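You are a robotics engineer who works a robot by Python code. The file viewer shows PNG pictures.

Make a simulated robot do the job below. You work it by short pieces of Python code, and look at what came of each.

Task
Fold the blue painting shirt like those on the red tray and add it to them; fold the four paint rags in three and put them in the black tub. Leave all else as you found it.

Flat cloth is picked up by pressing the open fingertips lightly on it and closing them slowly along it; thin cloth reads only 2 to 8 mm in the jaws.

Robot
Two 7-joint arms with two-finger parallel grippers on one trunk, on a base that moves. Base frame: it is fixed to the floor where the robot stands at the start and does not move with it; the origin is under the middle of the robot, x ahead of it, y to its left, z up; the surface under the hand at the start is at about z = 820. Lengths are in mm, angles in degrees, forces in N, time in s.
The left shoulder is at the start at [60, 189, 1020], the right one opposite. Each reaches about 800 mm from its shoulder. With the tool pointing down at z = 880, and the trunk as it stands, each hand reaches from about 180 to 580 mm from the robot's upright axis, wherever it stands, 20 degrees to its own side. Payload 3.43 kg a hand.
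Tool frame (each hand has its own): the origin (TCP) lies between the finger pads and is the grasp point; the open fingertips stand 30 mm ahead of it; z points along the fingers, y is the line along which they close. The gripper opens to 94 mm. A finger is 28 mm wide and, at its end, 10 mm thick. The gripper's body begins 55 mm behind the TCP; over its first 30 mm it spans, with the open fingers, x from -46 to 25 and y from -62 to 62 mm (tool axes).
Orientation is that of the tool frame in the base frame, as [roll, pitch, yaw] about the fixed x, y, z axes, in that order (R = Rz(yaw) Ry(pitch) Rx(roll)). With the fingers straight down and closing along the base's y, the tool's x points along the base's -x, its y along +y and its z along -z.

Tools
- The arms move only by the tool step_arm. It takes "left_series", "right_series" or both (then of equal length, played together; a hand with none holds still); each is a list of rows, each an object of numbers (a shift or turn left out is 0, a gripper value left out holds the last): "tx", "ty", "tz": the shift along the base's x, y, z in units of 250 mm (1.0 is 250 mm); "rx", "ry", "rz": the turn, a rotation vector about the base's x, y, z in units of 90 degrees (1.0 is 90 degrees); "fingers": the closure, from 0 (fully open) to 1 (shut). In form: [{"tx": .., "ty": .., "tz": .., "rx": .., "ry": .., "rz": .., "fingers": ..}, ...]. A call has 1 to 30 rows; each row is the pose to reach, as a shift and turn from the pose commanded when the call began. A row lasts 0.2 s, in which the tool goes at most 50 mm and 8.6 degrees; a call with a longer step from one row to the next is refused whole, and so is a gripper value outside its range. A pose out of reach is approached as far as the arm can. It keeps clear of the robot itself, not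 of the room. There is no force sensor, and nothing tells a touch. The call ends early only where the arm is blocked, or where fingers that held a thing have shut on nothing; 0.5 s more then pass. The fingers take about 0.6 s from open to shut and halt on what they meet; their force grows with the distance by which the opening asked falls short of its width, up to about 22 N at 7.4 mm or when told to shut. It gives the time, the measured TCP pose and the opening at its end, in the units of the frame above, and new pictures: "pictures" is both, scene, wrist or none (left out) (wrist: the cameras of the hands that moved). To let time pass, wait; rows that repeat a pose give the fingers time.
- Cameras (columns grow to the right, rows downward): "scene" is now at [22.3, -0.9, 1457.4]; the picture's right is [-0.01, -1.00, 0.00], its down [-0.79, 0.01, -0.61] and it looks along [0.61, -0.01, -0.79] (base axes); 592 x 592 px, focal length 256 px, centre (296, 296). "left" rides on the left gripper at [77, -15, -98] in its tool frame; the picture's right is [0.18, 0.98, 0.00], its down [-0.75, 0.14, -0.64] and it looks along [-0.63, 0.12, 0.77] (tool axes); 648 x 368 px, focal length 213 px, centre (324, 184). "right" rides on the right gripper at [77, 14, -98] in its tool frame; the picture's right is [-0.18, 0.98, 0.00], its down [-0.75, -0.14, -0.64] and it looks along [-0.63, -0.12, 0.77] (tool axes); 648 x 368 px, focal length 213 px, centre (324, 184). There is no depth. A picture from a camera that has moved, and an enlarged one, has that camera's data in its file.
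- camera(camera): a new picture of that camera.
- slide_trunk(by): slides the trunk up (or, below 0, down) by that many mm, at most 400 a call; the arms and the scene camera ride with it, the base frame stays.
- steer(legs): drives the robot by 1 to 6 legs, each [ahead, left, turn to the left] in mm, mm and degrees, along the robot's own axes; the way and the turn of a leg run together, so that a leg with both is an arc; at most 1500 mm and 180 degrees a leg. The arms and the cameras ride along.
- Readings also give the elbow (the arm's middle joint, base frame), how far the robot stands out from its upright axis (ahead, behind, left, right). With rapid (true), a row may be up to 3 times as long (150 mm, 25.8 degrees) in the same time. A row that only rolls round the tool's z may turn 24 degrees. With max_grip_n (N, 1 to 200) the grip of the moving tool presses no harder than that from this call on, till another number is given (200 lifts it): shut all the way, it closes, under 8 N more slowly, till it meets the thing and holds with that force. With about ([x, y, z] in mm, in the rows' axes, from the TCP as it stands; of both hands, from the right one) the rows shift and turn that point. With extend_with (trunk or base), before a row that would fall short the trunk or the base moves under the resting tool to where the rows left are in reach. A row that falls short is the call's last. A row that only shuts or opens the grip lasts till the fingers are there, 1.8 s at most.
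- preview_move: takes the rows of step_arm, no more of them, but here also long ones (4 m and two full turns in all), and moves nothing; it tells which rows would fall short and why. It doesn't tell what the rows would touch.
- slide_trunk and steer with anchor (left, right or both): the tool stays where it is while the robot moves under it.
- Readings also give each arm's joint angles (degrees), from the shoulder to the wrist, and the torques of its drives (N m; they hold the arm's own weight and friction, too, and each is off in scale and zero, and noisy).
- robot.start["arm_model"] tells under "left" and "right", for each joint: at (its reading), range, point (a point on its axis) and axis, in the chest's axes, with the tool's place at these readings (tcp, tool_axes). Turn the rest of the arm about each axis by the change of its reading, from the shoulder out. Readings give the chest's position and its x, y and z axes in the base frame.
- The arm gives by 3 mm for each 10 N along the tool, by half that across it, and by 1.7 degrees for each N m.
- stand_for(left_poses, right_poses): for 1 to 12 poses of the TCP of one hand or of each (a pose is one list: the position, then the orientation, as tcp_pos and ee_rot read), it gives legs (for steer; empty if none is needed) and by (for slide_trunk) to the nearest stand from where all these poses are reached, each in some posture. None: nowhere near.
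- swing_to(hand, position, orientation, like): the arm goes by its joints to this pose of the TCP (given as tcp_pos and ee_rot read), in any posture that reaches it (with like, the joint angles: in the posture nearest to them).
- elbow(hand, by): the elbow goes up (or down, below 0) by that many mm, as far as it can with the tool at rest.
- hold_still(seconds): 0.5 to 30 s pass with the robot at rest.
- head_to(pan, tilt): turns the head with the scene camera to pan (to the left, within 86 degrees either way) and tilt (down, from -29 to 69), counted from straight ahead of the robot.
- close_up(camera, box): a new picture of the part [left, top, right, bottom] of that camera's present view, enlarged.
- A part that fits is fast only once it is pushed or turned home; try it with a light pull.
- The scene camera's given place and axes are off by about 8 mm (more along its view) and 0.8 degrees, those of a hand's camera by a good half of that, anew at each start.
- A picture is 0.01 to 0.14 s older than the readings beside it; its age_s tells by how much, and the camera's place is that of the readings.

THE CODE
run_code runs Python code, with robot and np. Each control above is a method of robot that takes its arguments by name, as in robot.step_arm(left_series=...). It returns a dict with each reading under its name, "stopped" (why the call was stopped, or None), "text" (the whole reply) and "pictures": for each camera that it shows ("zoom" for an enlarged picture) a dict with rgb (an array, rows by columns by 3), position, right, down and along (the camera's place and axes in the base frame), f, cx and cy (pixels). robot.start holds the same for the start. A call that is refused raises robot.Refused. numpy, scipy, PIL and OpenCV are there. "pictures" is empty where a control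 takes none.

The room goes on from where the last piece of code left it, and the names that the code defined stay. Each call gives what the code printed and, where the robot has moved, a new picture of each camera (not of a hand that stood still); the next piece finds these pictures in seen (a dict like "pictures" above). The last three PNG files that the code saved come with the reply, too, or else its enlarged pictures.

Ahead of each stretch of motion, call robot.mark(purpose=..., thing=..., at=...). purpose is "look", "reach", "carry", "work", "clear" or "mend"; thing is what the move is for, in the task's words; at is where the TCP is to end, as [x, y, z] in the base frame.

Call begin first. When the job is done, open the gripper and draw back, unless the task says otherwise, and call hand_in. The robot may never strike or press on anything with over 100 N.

Request:
begin()

```text
The code runs in /workdir/runs/start0.
time_s: 0.0
left_tcp_pos: [391.3, 137.0, 963.1]
left_ee_rot: [179.7, 0.0, 180.0]
left_opening: 94.1
left_joint angles: [-9.1, 5.2, 15.8, 108.5, -0.4, 50.5, 9.4]
left_joint torques: [0.34, -8.9, -7.53, -4.4, 0.04, -0.06, -0.08]
left_elbow: [162.1, 172.1, 1314.0]
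right_tcp_pos: [319.3, -134.4, 1001.0]
right_ee_rot: [179.6, -0.3, -179.9]
right_opening: 94.1
right_joint angles: [-11.6, -8.4, 12.5, 120.9, 0.5, 55.2, 11.2]
right_joint torques: [0.18, -5.21, -5.7, -4.49, 0.06, 0.07, -0.05]
right_elbow: [81.9, -184.0, 1333.0]
trunk travel left (down, up): [-592.0, 398.0]
robot x, y, heading: [1.8, -4.3, -0.1]
stands out: [440.0, 230.0, 260.0, 270.0]
chest position: [0.7, -0.1, 1019.9]
chest axes: [[1.0, 0.0, -0.0008], [0.0, 1.0, 0.0], [0.0008, 0.0, 1.0]]
head pan, tilt: [-0.6, 52.4]
at 0 s; pictures: scene, right, left
```

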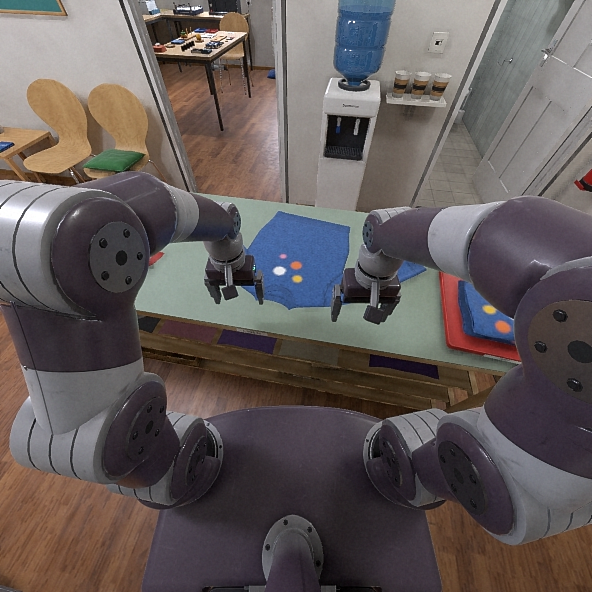

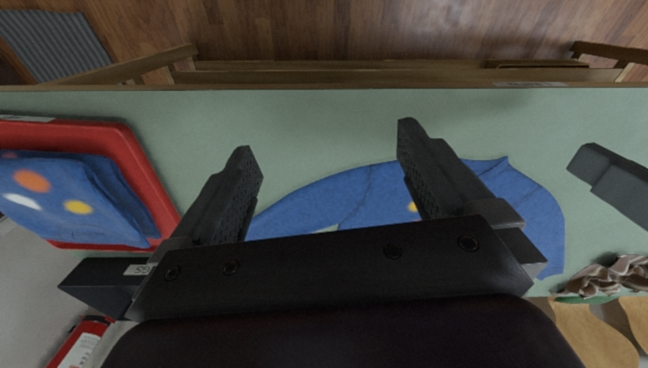

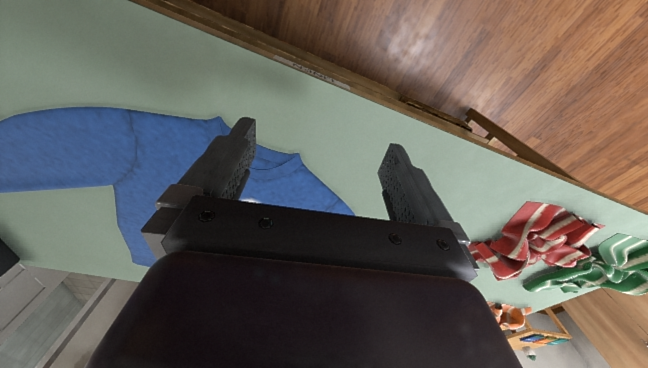

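```python
import numpy as np, json
from PIL import Image
print(robot.start.keys())
print(robot.start['text'])
print(json.dumps(robot.start['arm_model'],default=str)[:4000])
for k,v in robot.start['pictures'].items():
    print(k,{a:b for a,b in v.items() if a!='rgb'})
r=robot.close_up(camera='scene',box=[200,170,440,410])
print({a:b for a,b in r['pictures']['zoom'].items() if a!='rgb'}, r['pictures']['zoom']['rgb'].shape)
Image.fromarray(r['pictures']['zoom']['rgb']).save('a.png')
r=robot.close_up(camera='scene',box=[420,250,560,390])
Image.fromarray(r['pictures']['zoom']['rgb']).save('b.png')
r=robot.close_up(camera='right',box=[0,90,220,290])
Image.fromarray(r['pictures']['zoom']['rgb']).save('c.png')
```

```text
dict_keys(['stopped', 'text', 'time_s', 'left_tcp_pos', 'left_ee_rot', 'left_opening', 'left_joint angles', 'left_joint torques', 'left_elbow', 'right_tcp_pos', 'right_ee_rot', 'right_opening', 'right_joint angles', 'right_joint torques', 'right_elbow', 'trunk travel left (down, up)', 'robot x, y, heading', 'stands out', 'chest position', 'chest axes', 'head pan, tilt', 'pictures', 'arm_model'])
time_s: 0.0
left_tcp_pos: [391.3, 137.0, 963.1]
left_ee_rot: [179.7, 0.0, 180.0]
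left_opening: 94.1
left_joint angles: [-9.1, 5.2, 15.8, 108.5, -0.4, 50.5, 9.4]
left_joint torques: [0.34, -8.9, -7.53, -4.4, 0.04, -0.06, -0.08]
left_elbow: [162.1, 172.1, 1314.0]
right_tcp_pos: [319.3, -134.4, 1001.0]
right_ee_rot: [179.6, -0.3, -179.9]
right_opening: 94.1
right_joint angles: [-11.6, -8.4, 12.5, 120.9, 0.5, 55.2, 11.2]
right_joint torques: [0.18, -5.21, -5.7, -4.49, 0.06, 0.07, -0.05]
right_elbow: [81.9, -184.0, 1333.0]
trunk travel left (down, up): [-592.0, 398.0]
robot x, y, heading: [1.8, -4.3, -0.1]
stands out: [440.0, 230.0, 260.0, 270.0]
chest position: [0.7, -0.1, 1019.9]
chest axes: [[1.0, 0.0, -0.0008], [0.0, 1.0, 0.0], [0.0008, 0.0, 1.0]]
head pan, tilt: [-0.6, 52.4]
{"left": {"at": [-9.14, 5.23, 15.77, 108.5, -0.44, 50.5, 9.43], "range": [[-129.0, 129.0], [-18.0, 155.0], [-26.0, 95.0], [2.0, 147.0], [-164.0, 164.0], [-115.0, 55.0], [-172.0, 172.0]], "point": [[59.2, 188.9, -99.6], [59.2, 188.9, 0.4], [73.3, 186.6, 158.6], [161.4, 172.4, 294.4], [249.1, 158.3, 266.2], [389.3, 135.7, 149.3], [389.4, 136.2, 79.3]], "axis": [[-0.0008, 0.0, 1.0], [0.1588, 0.9873, 0.0001], [0.1588, 0.9873, 0.0001], [0.1588, 0.9873, 0.0001], [-0.7624, 0.1226, 0.6354], [0.1636, 0.9865, 0.006], [-0.0018, -0.0058, 1.0]], "slides": [false, false, false, false, false, false, false], "tcp": [389.7, 136.9, -55.7], "tool_axes": [[-1.0, -0.0002, -0.0018], [-0.0002, 1.0, 0.0058], [0.0018, 0.0058, -1.0]]}, "right": {"at": [-11.59, -8.37, 12.48, 120.86, 0.53, 55.15, 11.19], "range": [[-129.0, 129.0], [-18.0, 155.0], [-26.0, 95.0], [2.0, 147.0], [-164.0, 164.0], [-115.0, 55.0], [-172.0, 172.0]], "point": [[59.2, -188.8, -99.5], [59.2, -188.8, 0.5], [36.4, -193.4, 157.5], [81.3, -184.2, 313.4], [170.3, -165.9, 292.3], [318.0, -135.7, 187.0], [317.8, -135.2, 117.0]], "axis": [[0.0008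, 0.0, -1.0], [-0.201, 0.9796, -0.0002], [-0.201, 0.9796, -0.0002], [-0.201, 0.9796, -0.0002], [0.8031, 0.1647, -0.5726], [-0.1958, 0.9806, 0.0073], [-0.0028, 0.0069, -1.0]], "slides": [false, false, false, false, false, false, false], "tcp": [317.4, -134.2, -18.0], "tool_axes": [[-1.0, -0.0017, 0.0028], [-0.0017, 1.0, 0.0069], [-0.0028, 0.0069, -1.0]]}}
scene {'position': array([ 2.2300e+01, -9.0000e-01,  1.4574e+03]), 'right': array([-0.0098, -1.    ,  0.    ]), 'down': array([-0.7928,  0.0078, -0.6095]), 'along': array([ 0.6094, -0.0059, -0.7928]), 'f': 256.2, 'cx': 296.0, 'cy': 296.0, 'age_s': 0.041}
right {'position': array([ 242.5, -121.6, 1099. ]), 'right': array([0.1837, 0.983 , 0.0068]), 'down': array([ 0.7567, -0.1458,  0.6372]), 'along': array([ 0.6274, -0.1119, -0.7706]), 'f': 212.7, 'cx': 324.0, 'cy': 184.0, 'age_s': 0.021}
left {'position': array([ 314.9,  121.1, 1061.8]), 'right': array([-0.1835,  0.9829,  0.0067]), 'down': array([0.7538, 0.1364, 0.6428]), 'along': array([ 0.631 ,  0.1231, -0.7659]), 'f': 212.7, 'cx': 324.0, 'cy': 184.0, 'age_s': 0.032}
{'position': array([ 2.2300e+01, -9.0000e-01,  1.4574e+03]), 'right': array([-0.0098, -1.    ,  0.    ]), 'down': array([-0.7928,  0.0078, -0.6095]), 'along': array([ 0.6094, -0.0059, -0.7928]), 'f': 632.1, 'cx': 236.8, 'cy': 310.8, 'age_s': 0.041} (592, 592, 3)
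at 0 s; pictures: a.png, b.png, c.png
```

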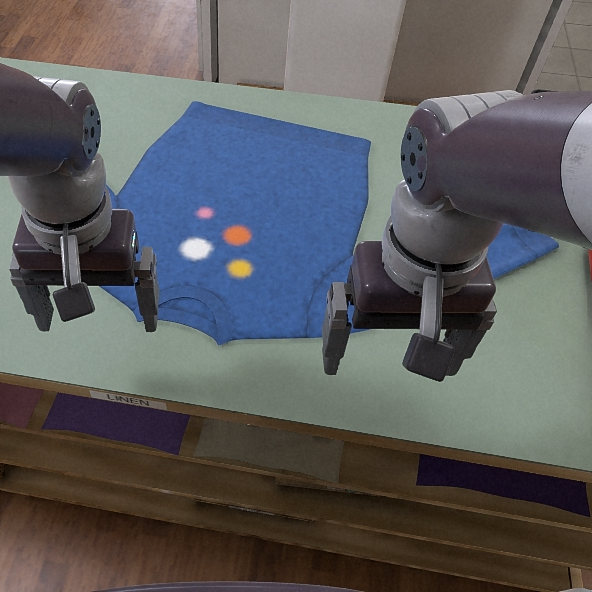

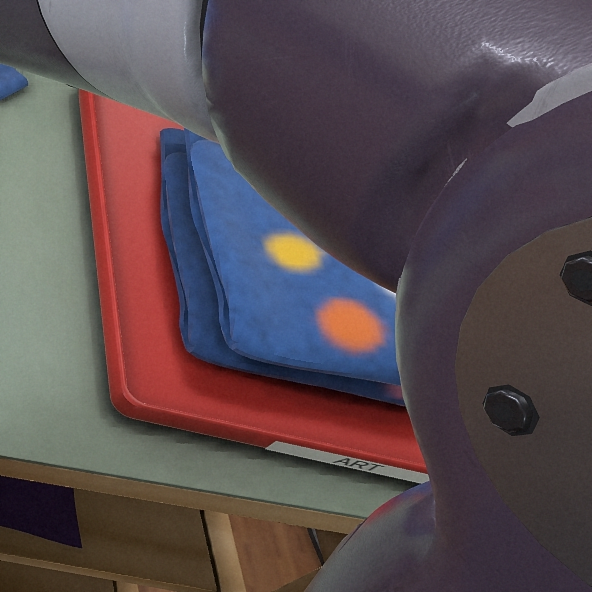

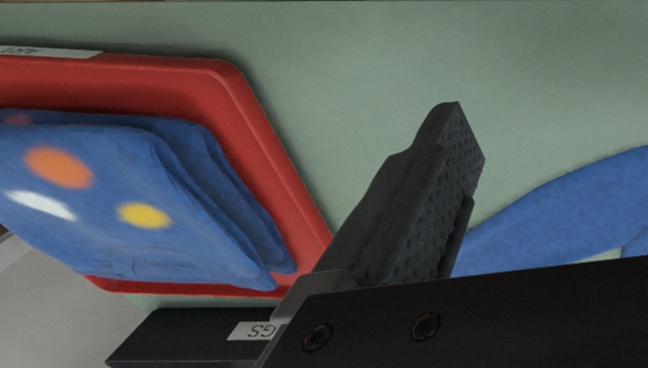

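```python
def save(p,name,scale=1):
    im=Image.fromarray(p['rgb'])
    if scale!=1: im=im.resize((int(im.width*scale),int(im.height*scale)),Image.LANCZOS)
    im.save(name)
def meta(p): return {a:(np.round(b,4).tolist() if hasattr(b,'shape') else b) for a,b in p.items() if a!='rgb'}
def ray(p,u,v):
    d=np.array(p['along'])+np.array(p['right'])*(u-p['cx'])/p['f']+np.array(p['down'])*(v-p['cy'])/p['f']
    return d/np.linalg.norm(d)
def hit(p,u,v,z=820):
    d=ray(p,u,v); o=np.array(p['position']); return o+d*(z-o[2])/d[2]
def proj(p,X):
    d=np.array(X,float)-np.array(p['position']); zz=d@p['along']
    return np.stack([p['cx']+p['f']*(d@p['right'])/zz,p['cy']+p['f']*(d@p['down'])/zz],-1)
S0=robot.start['pictures']
r=robot.close_up(camera='left',box=[448,168,648,368]); save(r['pictures']['zoom'],'a.png')
robot.mark(purpose='look',thing='red tray and black tub',at=[319,-134,1001])
r=robot.head_to(pan=-45,tilt=45); SR=r['pictures']['scene']; save(SR,'b.png',1.5)
robot.mark(purpose='look',thing='paint rags',at=[391,137,963])
r=robot.head_to(pan=45,tilt=45); SL=r['pictures']['scene']; save(SL,'c.png',1.5)
print(meta(SR),meta(SL))
```

```text
{'position': [4.0, -62.7, 1468.3], 'right': [-0.7059, -0.7083, 0.0005], 'down': [-0.5019, 0.4997, -0.706], 'along': [0.4998, -0.4986, -0.7082], 'f': 256.2, 'cx': 296.0, 'cy': 296.0, 'age_s': 0.029} {'position': [3.9, 62.7, 1468.3], 'right': [0.7074, -0.7068, -0.0006], 'down': [-0.5008, -0.5006, -0.7061], 'along': [0.4988, 0.4998, -0.7081], 'f': 256.2, 'cx': 296.0, 'cy': 296.0, 'age_s': 0.015}
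at 4 s; pictures: scene, a.png, b.png, c.png
```

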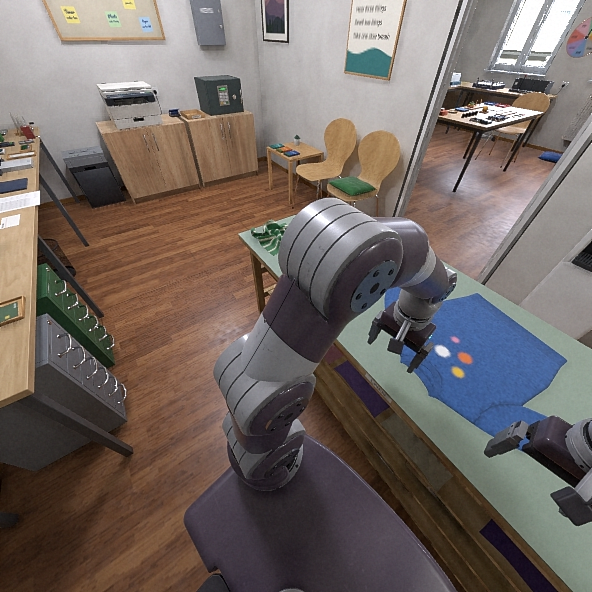

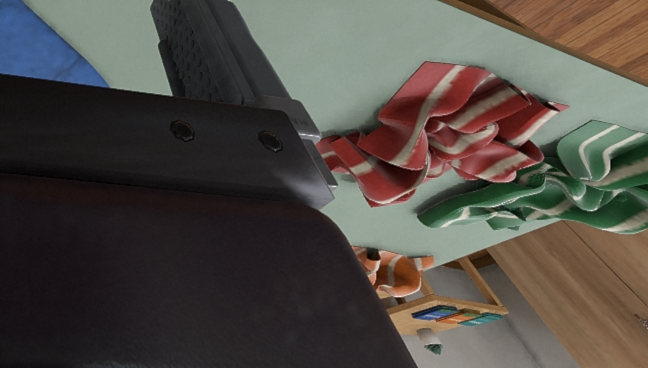

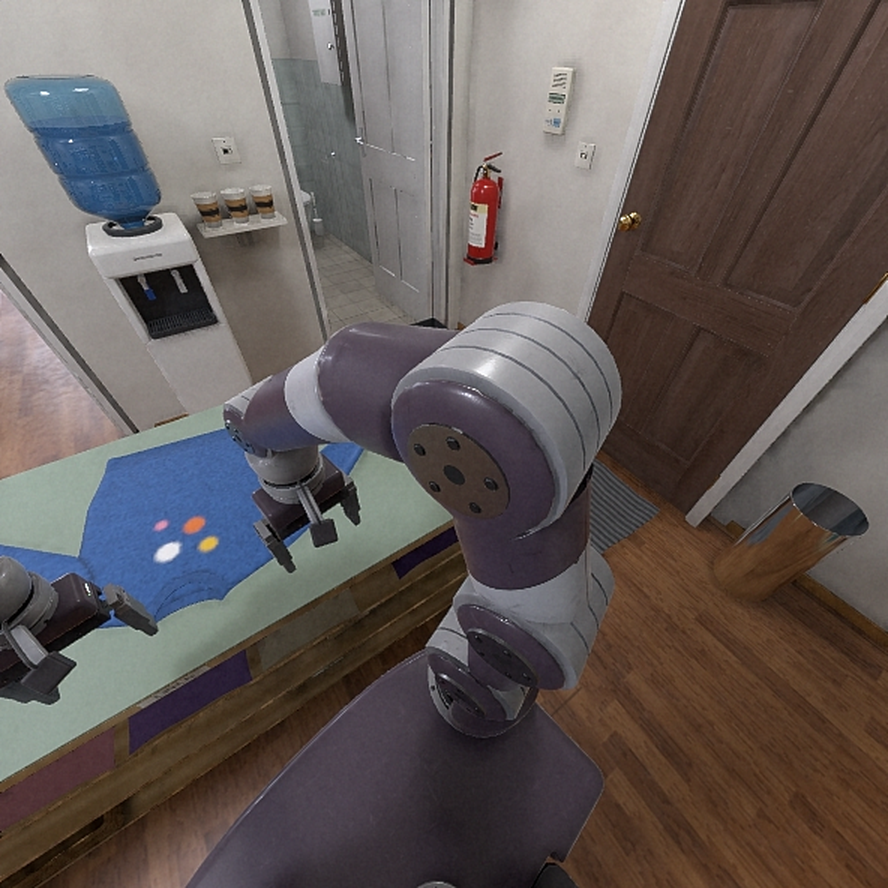

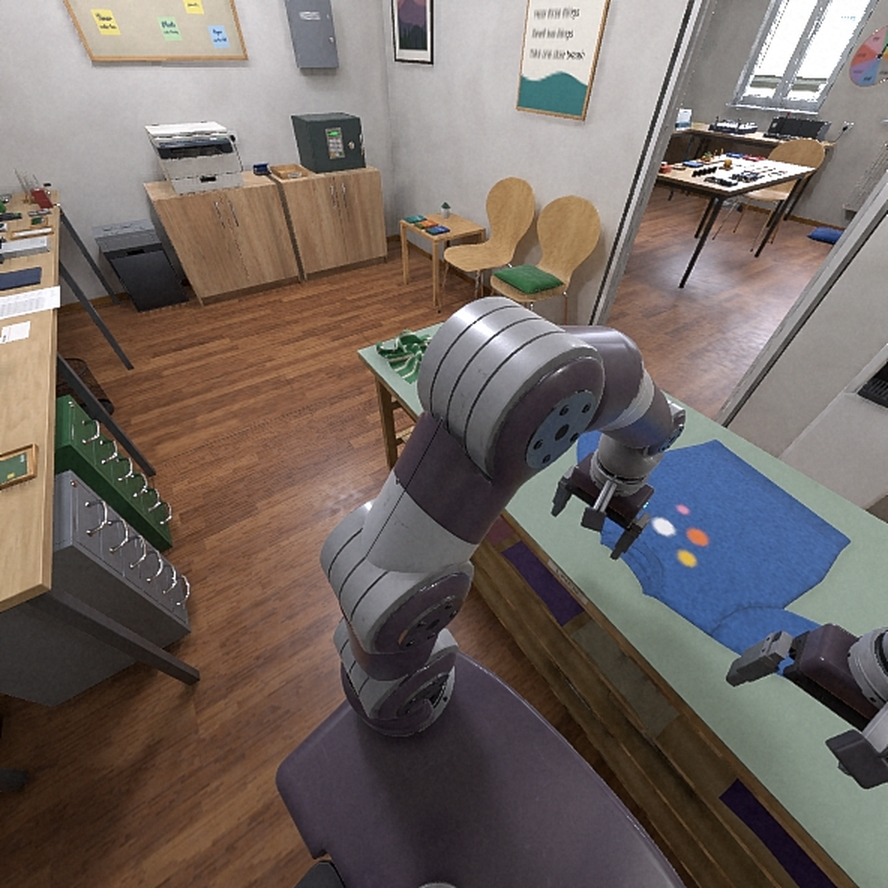

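```python
import cv2
def ortho(p,xr,yr,z=820,s=1.0,grid=100,label=True):
    # top view: up = +x, left = +y
    xs=np.arange(xr[1],xr[0],-1/s); ys=np.arange(yr[1],yr[0],-1/s)
    X,Y=np.meshgrid(xs,ys,indexing='ij')
    P=np.stack([X,Y,np.full_like(X,z)],-1)
    uv=proj(p,P)
    dd=(P-np.array(p['position']))@p['along']
    uv[dd<1]=-100
    im=cv2.remap(np.ascontiguousarray(p['rgb']),(uv[...,0]-0.5).astype(np.float32),(uv[...,1]-0.5).astype(np.float32),cv2.INTER_CUBIC)
    if grid: im=drawgrid(im,xr,yr,s,grid)
    return im
def drawgrid(im,xr,yr,s,grid):
    ov=im.copy()
    for x in range(int(np.ceil(xr[0]/grid))*grid,int(xr[1])+1,grid):
        v=int(round((xr[1]-x)*s)); cv2.line(ov,(0,v),(im.shape[1],v),(255,255,255),1)
    for y in range(int(np.ceil(yr[0]/grid))*grid,int(yr[1])+1,grid):
        u=int(round((yr[1]-y)*s)); cv2.line(ov,(u,0),(u,im.shape[0]),(255,255,255),1)
    im=cv2.addWeighted(im,0.75,ov,0.25,0)
    for x in range(int(np.ceil(xr[0]/grid))*grid,int(xr[1])+1,grid):
        v=int(round((xr[1]-x)*s)); cv2.putText(im,str(x),(2,v-2),0,0.4,(255,255,0),1)
    for y in range(int(np.ceil(yr[0]/grid))*grid,int(yr[1])+1,grid):
        u=int(round((yr[1]-y)*s)); cv2.putText(im,str(y),(u+2,12),0,0.4,(255,255,0),1)
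    return im
def sv(im,n): Image.fromarray(im).save(n)
sv(ortho(S0['scene'],(100,1000),(-900,900),s=0.7),'a.png')
sv(np.vstack([ortho(S0['left'],(100,1000),(-1200,1400),s=0.5),ortho(S0['right'],(100,1000),(-1200,1400),s=0.5)]),'b.png')
sv(np.vstack([ortho(SL,(100,1000),(-1200,1400),s=0.5),ortho(SR,(100,1000),(-1200,1400),s=0.5)]),'c.png')
```

```text
at 4 s; pictures: a.png, b.png, c.png
```

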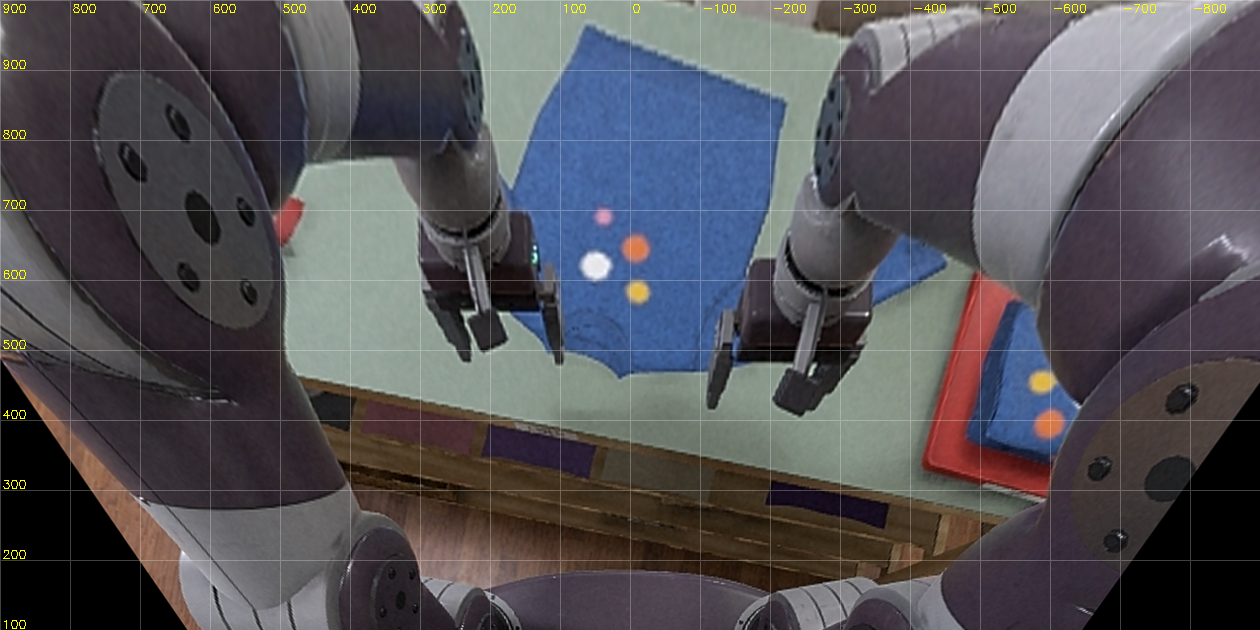

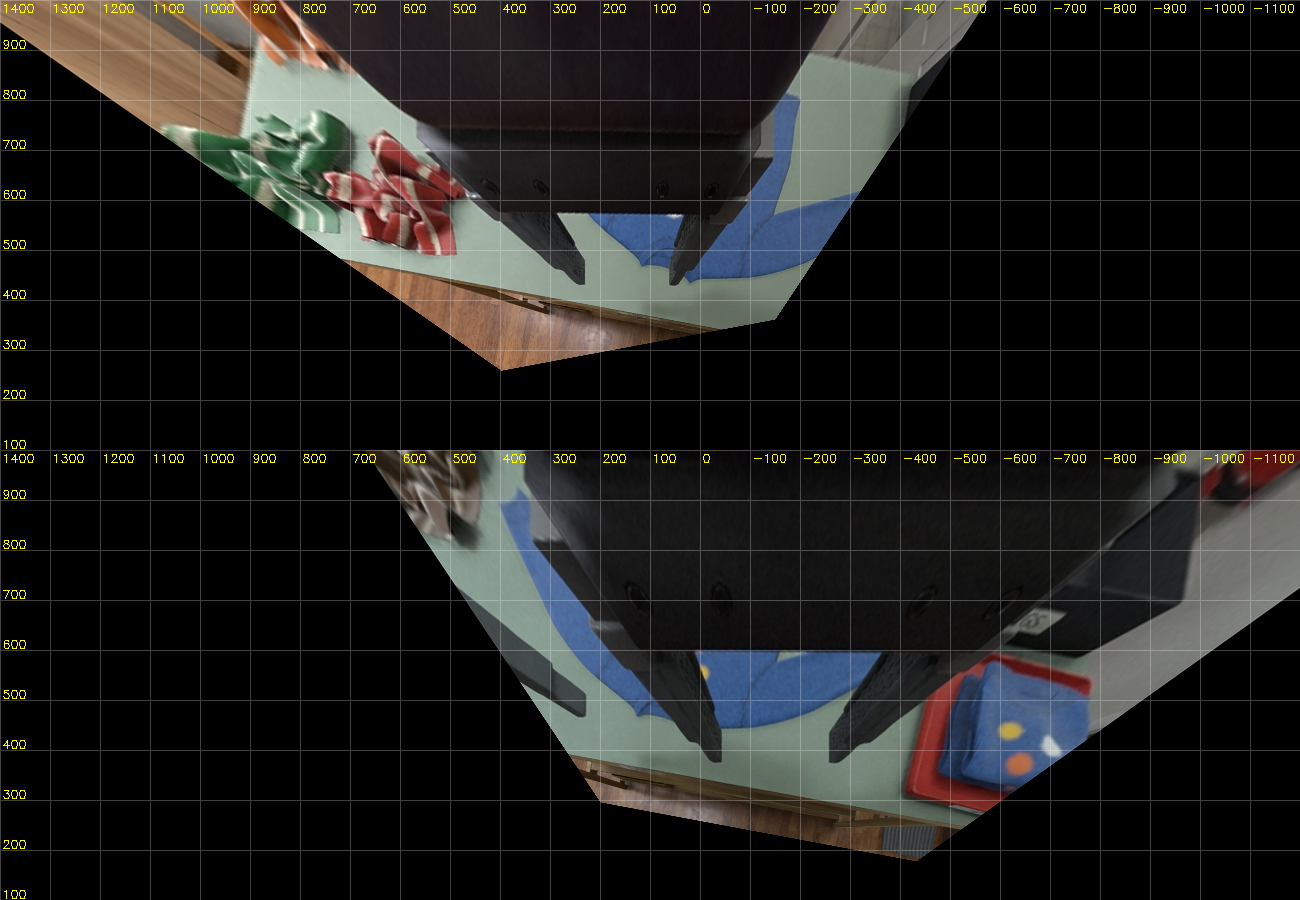

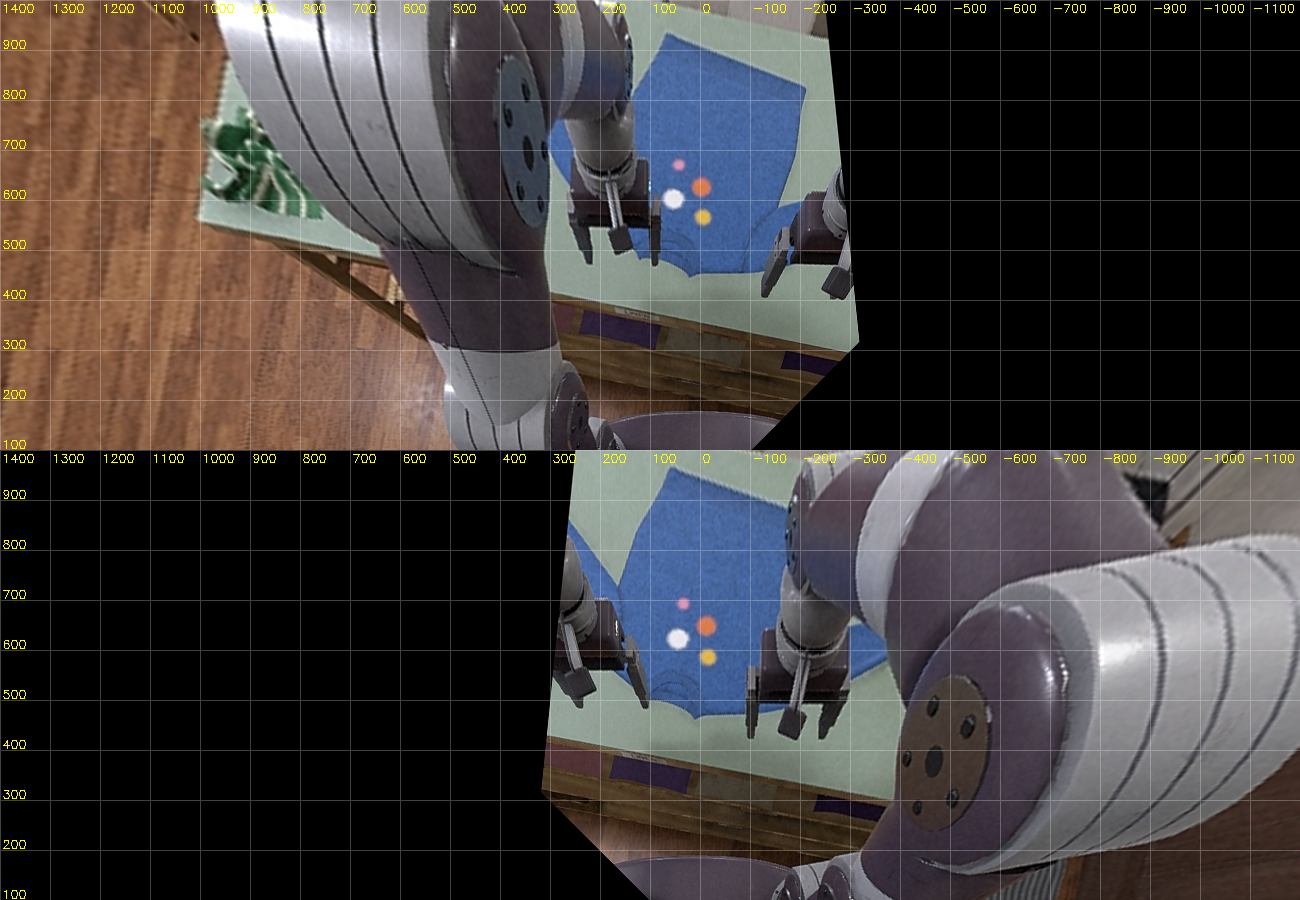

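```python
from scipy.spatial.transform import Rotation as Rot, Slerp
from scipy.optimize import least_squares
AM=robot.start['arm_model']
def Rrpy(r): return Rot.from_euler('xyz',r,degrees=True).as_matrix()
def rpy(R): return Rot.from_matrix(R).as_euler('xyz',degrees=True)
def fk_chest(h,q,allp=False):
    m=AM[h]; R=np.eye(3); t=np.zeros(3); pts=[]
    for i in range(7):
        a=np.array(m['axis'][i]); a=a/np.linalg.norm(a); p=np.array(m['point'][i])
        pts.append(R@p+t)
        Ri=Rot.from_rotvec(a*np.radians(q[i]-m['at'][i])).as_matrix()
        t=t+R@(p-Ri@p); R=R@Ri
    P=R@np.array(m['tcp'])+t; T=R@np.array(m['tool_axes']).T
    return (P,T,pts) if allp else (P,T)
def ik_chest(h,P,T,q0=None,margin=3):
    m=AM[h]; lo=np.array(m['range'])[:,0]+margin; hi=np.array(m['range'])[:,1]-margin
    best=None
    for s in ([q0] if q0 is not None else [[0,10,15,100,0,45,0],[0,60,15,30,0,30,0]]):
        s=np.clip(s,lo+0.01,hi-0.01)
        def f(q):
            p,t=fk_chest(h,q); return np.r_[p-P,Rot.from_matrix(t@T.T).as_rotvec()*200,(q-s)*0.002]
        r=least_squares(f,s,bounds=(lo,hi),max_nfev=60)
        e=np.linalg.norm(r.fun[:6])
        if best is None or e<best[0]: best=(e,r.x)
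        if e<1: break
    return best
RD=np.array([[-1,0,0],[0,1,0],[0,0,-1.]])
def Rz(a): return Rot.from_euler('z',a,degrees=True).as_matrix()
def Ry(a): return Rot.from_euler('y',a,degrees=True).as_matrix()
def Rx(a): return Rot.from_euler('x',a,degrees=True).as_matrix()
# reach for tilts (finger tips on the table) vs trunk height
for tilt in (0,15,30,45,60):
    out=[]
    for ch in (900,960,1020,1100,1200,1300):
        T=Ry(-tilt)@RD; ok=[]
        for x in range(200,900,20):
            P=np.array([x,150,820.])-T[:,2]*30-np.array([0,0,ch])
            e,q=ik_chest('left',P,T)
            if e<2: ok.append(x)
        out.append((ch,(min(ok),max(ok)) if ok else None))
    print(tilt,out)
```

```text
0 [(900, (240, 420)), (960, (240, 500)), (1020, (220, 560)), (1100, (200, 600)), (1200, (200, 600)), (1300, (200, 580))]
15 [(900, (300, 620)), (960, (300, 660)), (1020, (260, 680)), (1100, (200, 700)), (1200, (200, 680)), (1300, (200, 640))]
30 [(900, (360, 740)), (960, (340, 760)), (1020, (300, 760)), (1100, (200, 760)), (1200, (200, 740)), (1300, (200, 700))]
45 [(900, (400, 800)), (960, (380, 820)), (1020, (300, 800)), (1100, (200, 800)), (1200, (200, 780)), (1300, (200, 720))]
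60 [(900, (420, 840)), (960, (360, 840)), (1020, (240, 840)), (1100, (240, 820)), (1200, (240, 780)), (1300, (200, 720))]
at 4 s; pictures: none, as the robot has not moved
```

```python
ST={'r':robot.start}
CMD={}
def sync(r,hs=('left','right')):
    for h in hs: CMD[h]=[np.array(r[h+'_tcp_pos'],float),Rrpy(r[h+'_ee_rot']),CMD.get(h,[0,0,0.0])[2]]
sync(robot.start)
def show(r):
    ST['r']=r
    print('t',r['time_s'],'stop',r['stopped'],'| base',r['robot x, y, heading'],'chest z',r['chest position'][2])
    for h in ('left','right'): print(' ',h,r[h+'_tcp_pos'],r[h+'_ee_rot'],'open',r[h+'_opening'],'q',r[h+'_joint angles'])
def rows_from(h,poses):
    P0,R0,_=CMD[h]; rows=[]
    for P,R,f in poses:
        t=(np.array(P)-P0)/250; rv=Rot.from_matrix(R@R0.T).as_rotvec(degrees=True)/90
        d=dict(tx=t[0],ty=t[1],tz=t[2],rx=rv[0],ry=rv[1],rz=rv[2])
        if f is not None: d['fingers']=float(np.clip(f,0,1))
        rows.append({k:float(v) for k,v in d.items()})
    return rows
def play(L=None,R=None,pictures='none',quiet=False,**kw):
    # L,R: dense lists of (P,R,f), one per row
    n=len(L if L is not None else R); r=None
    nch=int(np.ceil(n/30)); cuts=np.linspace(0,n,nch+1).round().astype(int)
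    for a,b in zip(cuts[:-1],cuts[1:]):
        args={}
        if L is not None: args['left_series']=rows_from('left',L[a:b])
        if R is not None: args['right_series']=rows_from('right',R[a:b])
        if b==n and pictures!='none': args['pictures']=pictures
        r=robot.step_arm(**args,**kw); ST['r']=r
        for h,S in (('left',L),('right',R)):
            if S is not None:
                f=[s[2] for s in S[:b] if s[2] is not None]
                CMD[h]=[np.array(S[b-1][0],float),S[b-1][1],f[-1] if f else CMD[h][2]]
        if r['stopped']:
            print('STOPPED',r['text']); sync(r,[h for h,S in (('left',L),('right',R)) if S is not None]); break
    if not quiet: show(r)
    return r
from scipy.interpolate import PchipInterpolator
def plan(W,v=45,w=7.8,ease=True,nmin=1):
    # W: dict hand -> list of waypoints (P,R,f) (same count). Smooth path through them from the commanded pose.
    hs=list(W); k=len(W[hs[0]]); WP={}
    for h in hs:
        pts=[tuple(CMD[h])]
        for (P,R,f) in W[h]:
            pts.append((pts[-1][0] if P is None else np.array(P,float),pts[-1][1] if R is None else R,pts[-1][2] if f is None else f))
        WP[h]=pts
    seg=[max(max(np.linalg.norm(WP[h][i+1][0]-WP[h][i][0])/v,Rot.from_matrix(WP[h][i+1][1]@WP[h][i][1].T).magnitude()*57.3/w) for h in hs)+1e-3 for i in range(k)]
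    s=np.r_[0,np.cumsum(seg)]
    F={h:(PchipInterpolator(s,np.array([p[0] for p in WP[h]])),Slerp(s,Rot.from_matrix(np.array([p[1] for p in WP[h]]))),np.array([p[2] for p in WP[h]],float)) for h in hs}
    ss=np.linspace(0,s[-1],600); cost=np.zeros(599)
    for h in hs:
        P=F[h][0](ss); Q=F[h][1](ss)
        cost=np.maximum(cost,np.maximum(np.linalg.norm(np.diff(P,axis=0),axis=1)/v,(Q[1:]*Q[:-1].inv()).magnitude()*57.3/w))
    c=np.r_[0,np.cumsum(cost+1e-9)]
    n=max(nmin,int(np.ceil(c[-1]+(1.0 if ease and c[-1]>1.5 else 0))))
    wts=np.ones(n)
    if ease and n>2: wts[0]=0.55; wts[-1]=0.45
    u=np.interp(np.cumsum(wts)/wts.sum()*c[-1],c,ss); u[-1]=s[-1]; u=np.clip(u,0,s[-1])
    return {h:[(F[h][0](t),F[h][1](t).as_matrix(),float(np.interp(t,s,F[h][2]))) for t in u] for h in hs}
def go(left=None,right=None,v=45,w=7.8,nmin=1,**kw):
    W={}
    if left is not None: W['left']=left
    if right is not None: W['right']=right
    D=plan(W,v,w,nmin=nmin)
    return play(D.get('left'),D.get('right'),**kw)
def prev(left=None,right=None):
    a={}
    for h,S in (('left',left),('right',right)):
        if S is not None: a[h+'_series']=rows_from(h,S)
    return robot.preview_move(**a)['text']
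robot.mark(purpose='look',thing='shirts on the red tray',at=[130,-520,1100])
r=robot.slide_trunk(by=130); sync(r); show(r)
print(prev([([130,520,1050],Rz(60)@RD,None)],[([130,-520,1050],Rz(-60)@RD,None)]))
```

```text
t 5.7 stop None | base [1.8, -4.3, -0.1] chest z 1150.0
  left [391.8, 136.7, 1092.4] [179.7, -0.1, 180.0] open 94.1 q [-9.2, 5.7, 15.1, 108.9, -0.4, 50.3, 9.5]
  right [319.3, -134.5, 1130.8] [179.6, -0.3, -179.9] open 94.1 q [-11.5, -8.5, 12.8, 120.6, 0.5, 55.2, 11.1]
every row is in reach
at 6 s; pictures: scene, right, left
```

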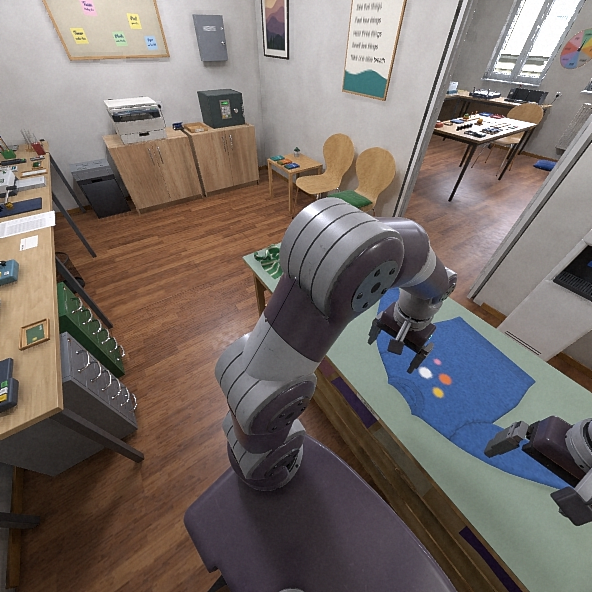

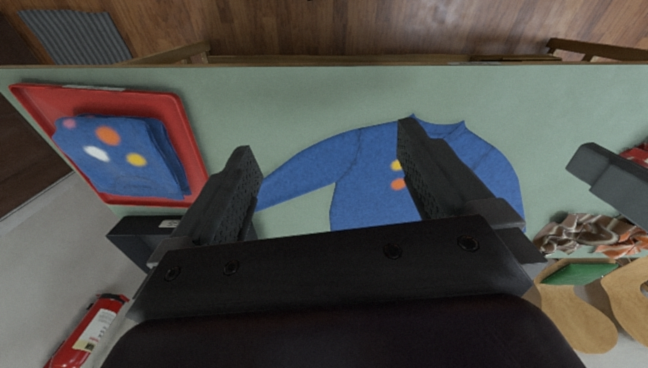

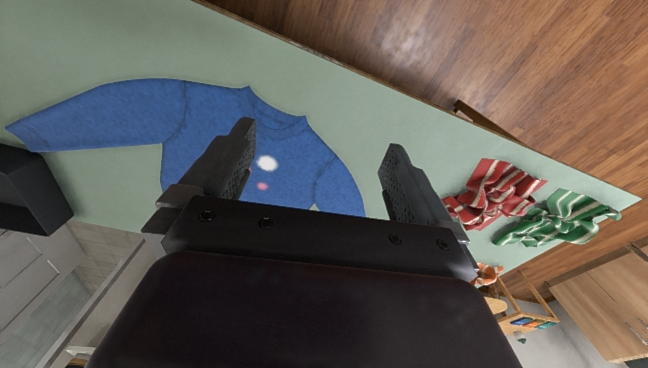

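```python
S1=dict(seen)
r=go(left=[([290,380,1070],Rz(30)@RD,None),([90,540,1040],Rz(65)@RD,None)],right=[([270,-380,1090],Rz(-20)@RD,None),([70,-560,1040],Rz(-40)@RD,None)])
r=robot.head_to(pan=-11,tilt=52); S2=r['pictures']['scene']; ST['r']=r
print(r['stands out'])
save(S2,'a.png',2)
r=robot.close_up(camera='scene',box=[400,200,580,380]); Z2=r['pictures']['zoom']; save(Z2,'b.png',1.5)
```

```text
t 9.1 stop None | base [1.8, -4.3, -0.1] chest z 1152.6
  left [88.3, 540.0, 1041.2] [-179.8, 0.3, -114.8] open 94.1 q [85.5, 10.0, 23.2, 104.4, 0.3, 42.2, -20.5]
  right [68.3, -559.0, 1040.4] [179.9, 0.3, 140.2] open 94.1 q [88.8, 16.7, 15.9, 104.5, 0.4, 42.8, -49.3]
[230.0, 230.0, 590.0, 620.0]
at 11 s; pictures: scene, right, left, a.png, b.png
```

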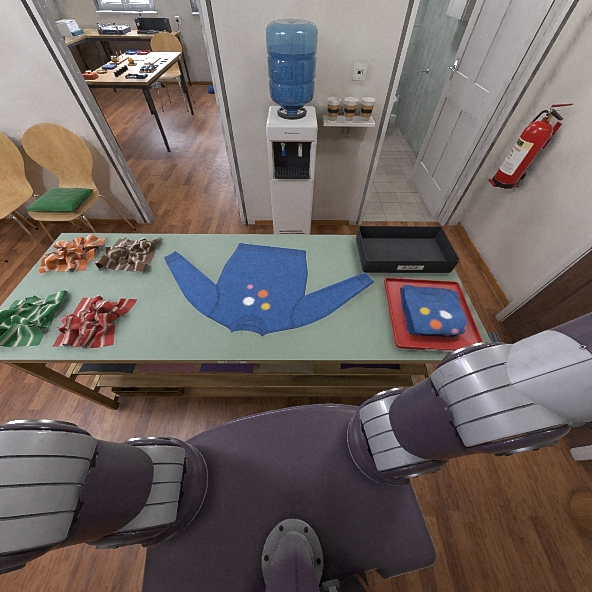

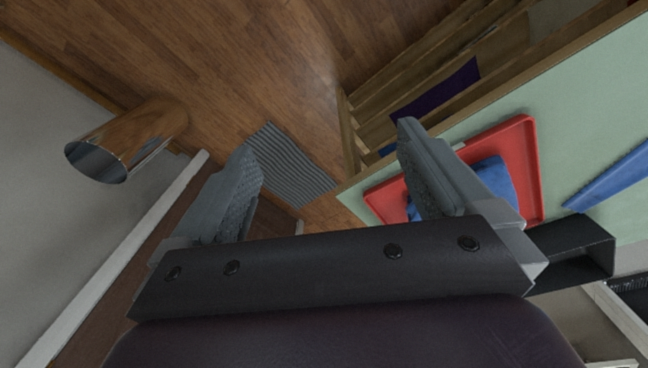

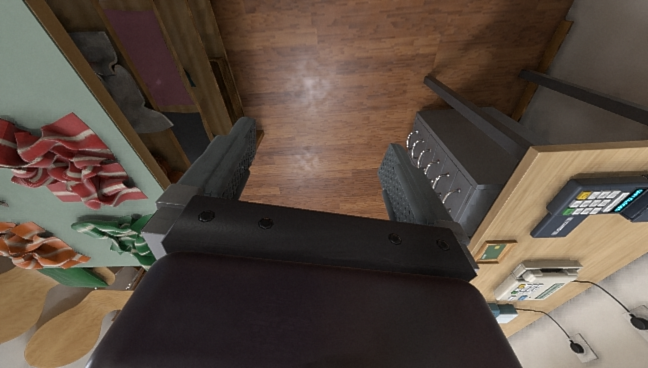

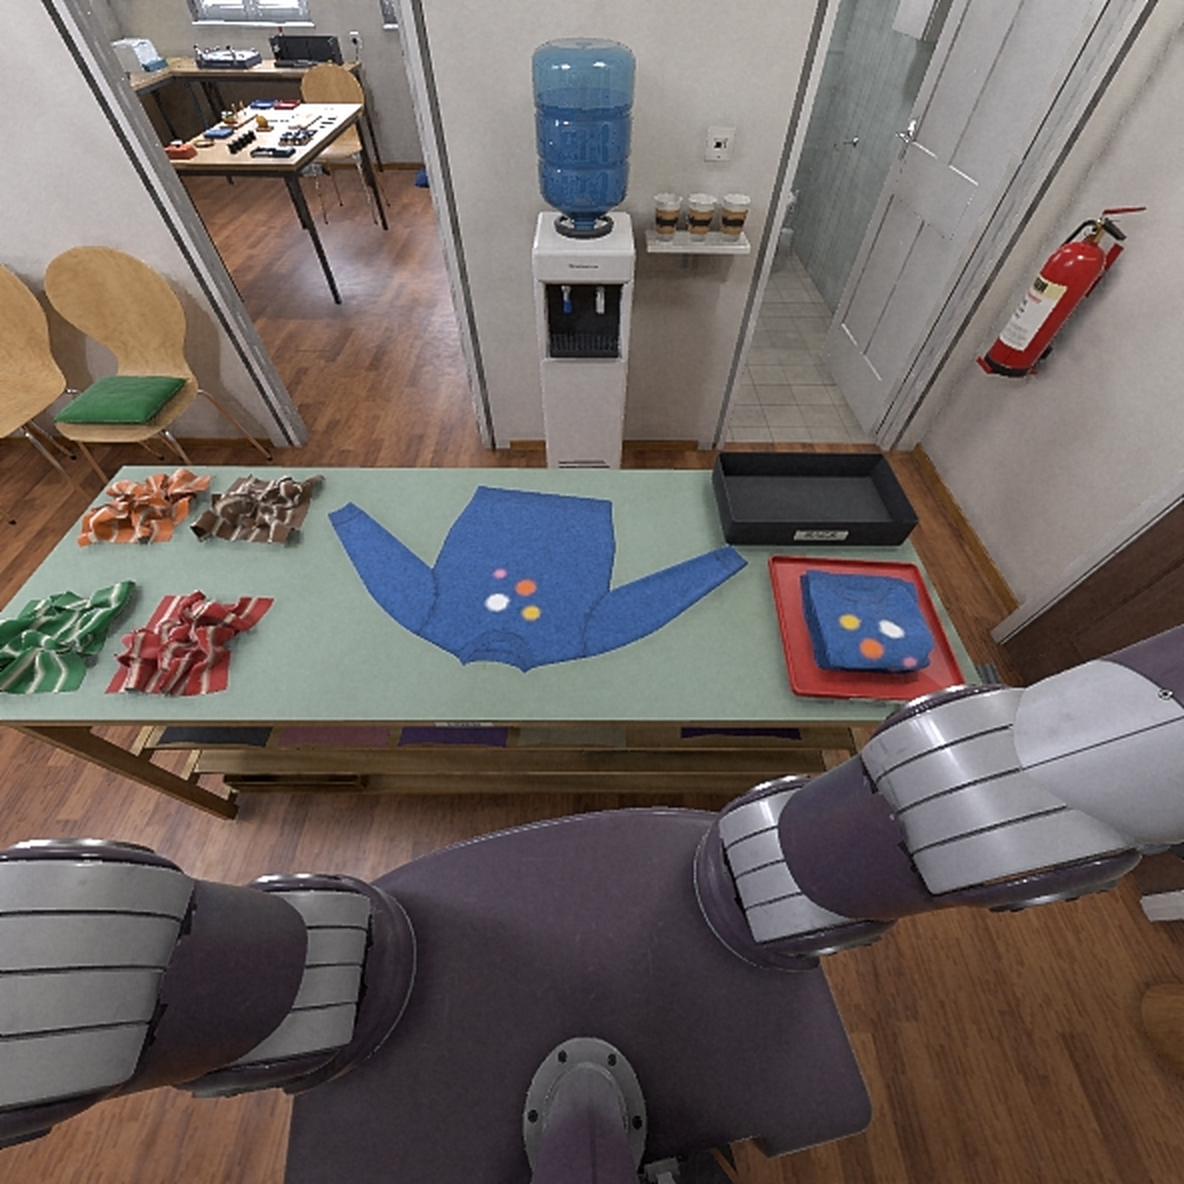

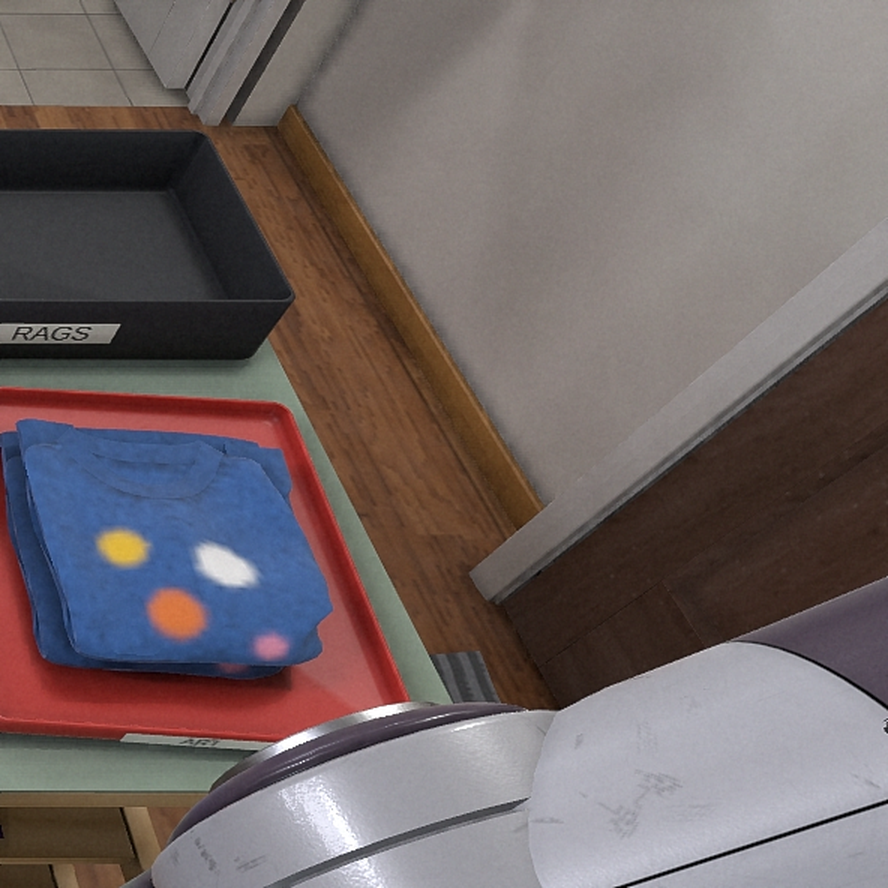

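```python
def zoom(box,cam='scene'):
    return robot.close_up(camera=cam,box=[float(b) for b in box])['pictures']['zoom']
Zs=zoom([385,262,485,362]); save(Zs,'a.png',2)
Zsh=zoom([155,180,385,410]); save(Zsh,'b.png',2)
Zr=zoom([0,205,170,375]); save(Zr,'c.png',2)
```

```text
at 11 s; pictures: a.png, b.png, c.png
```

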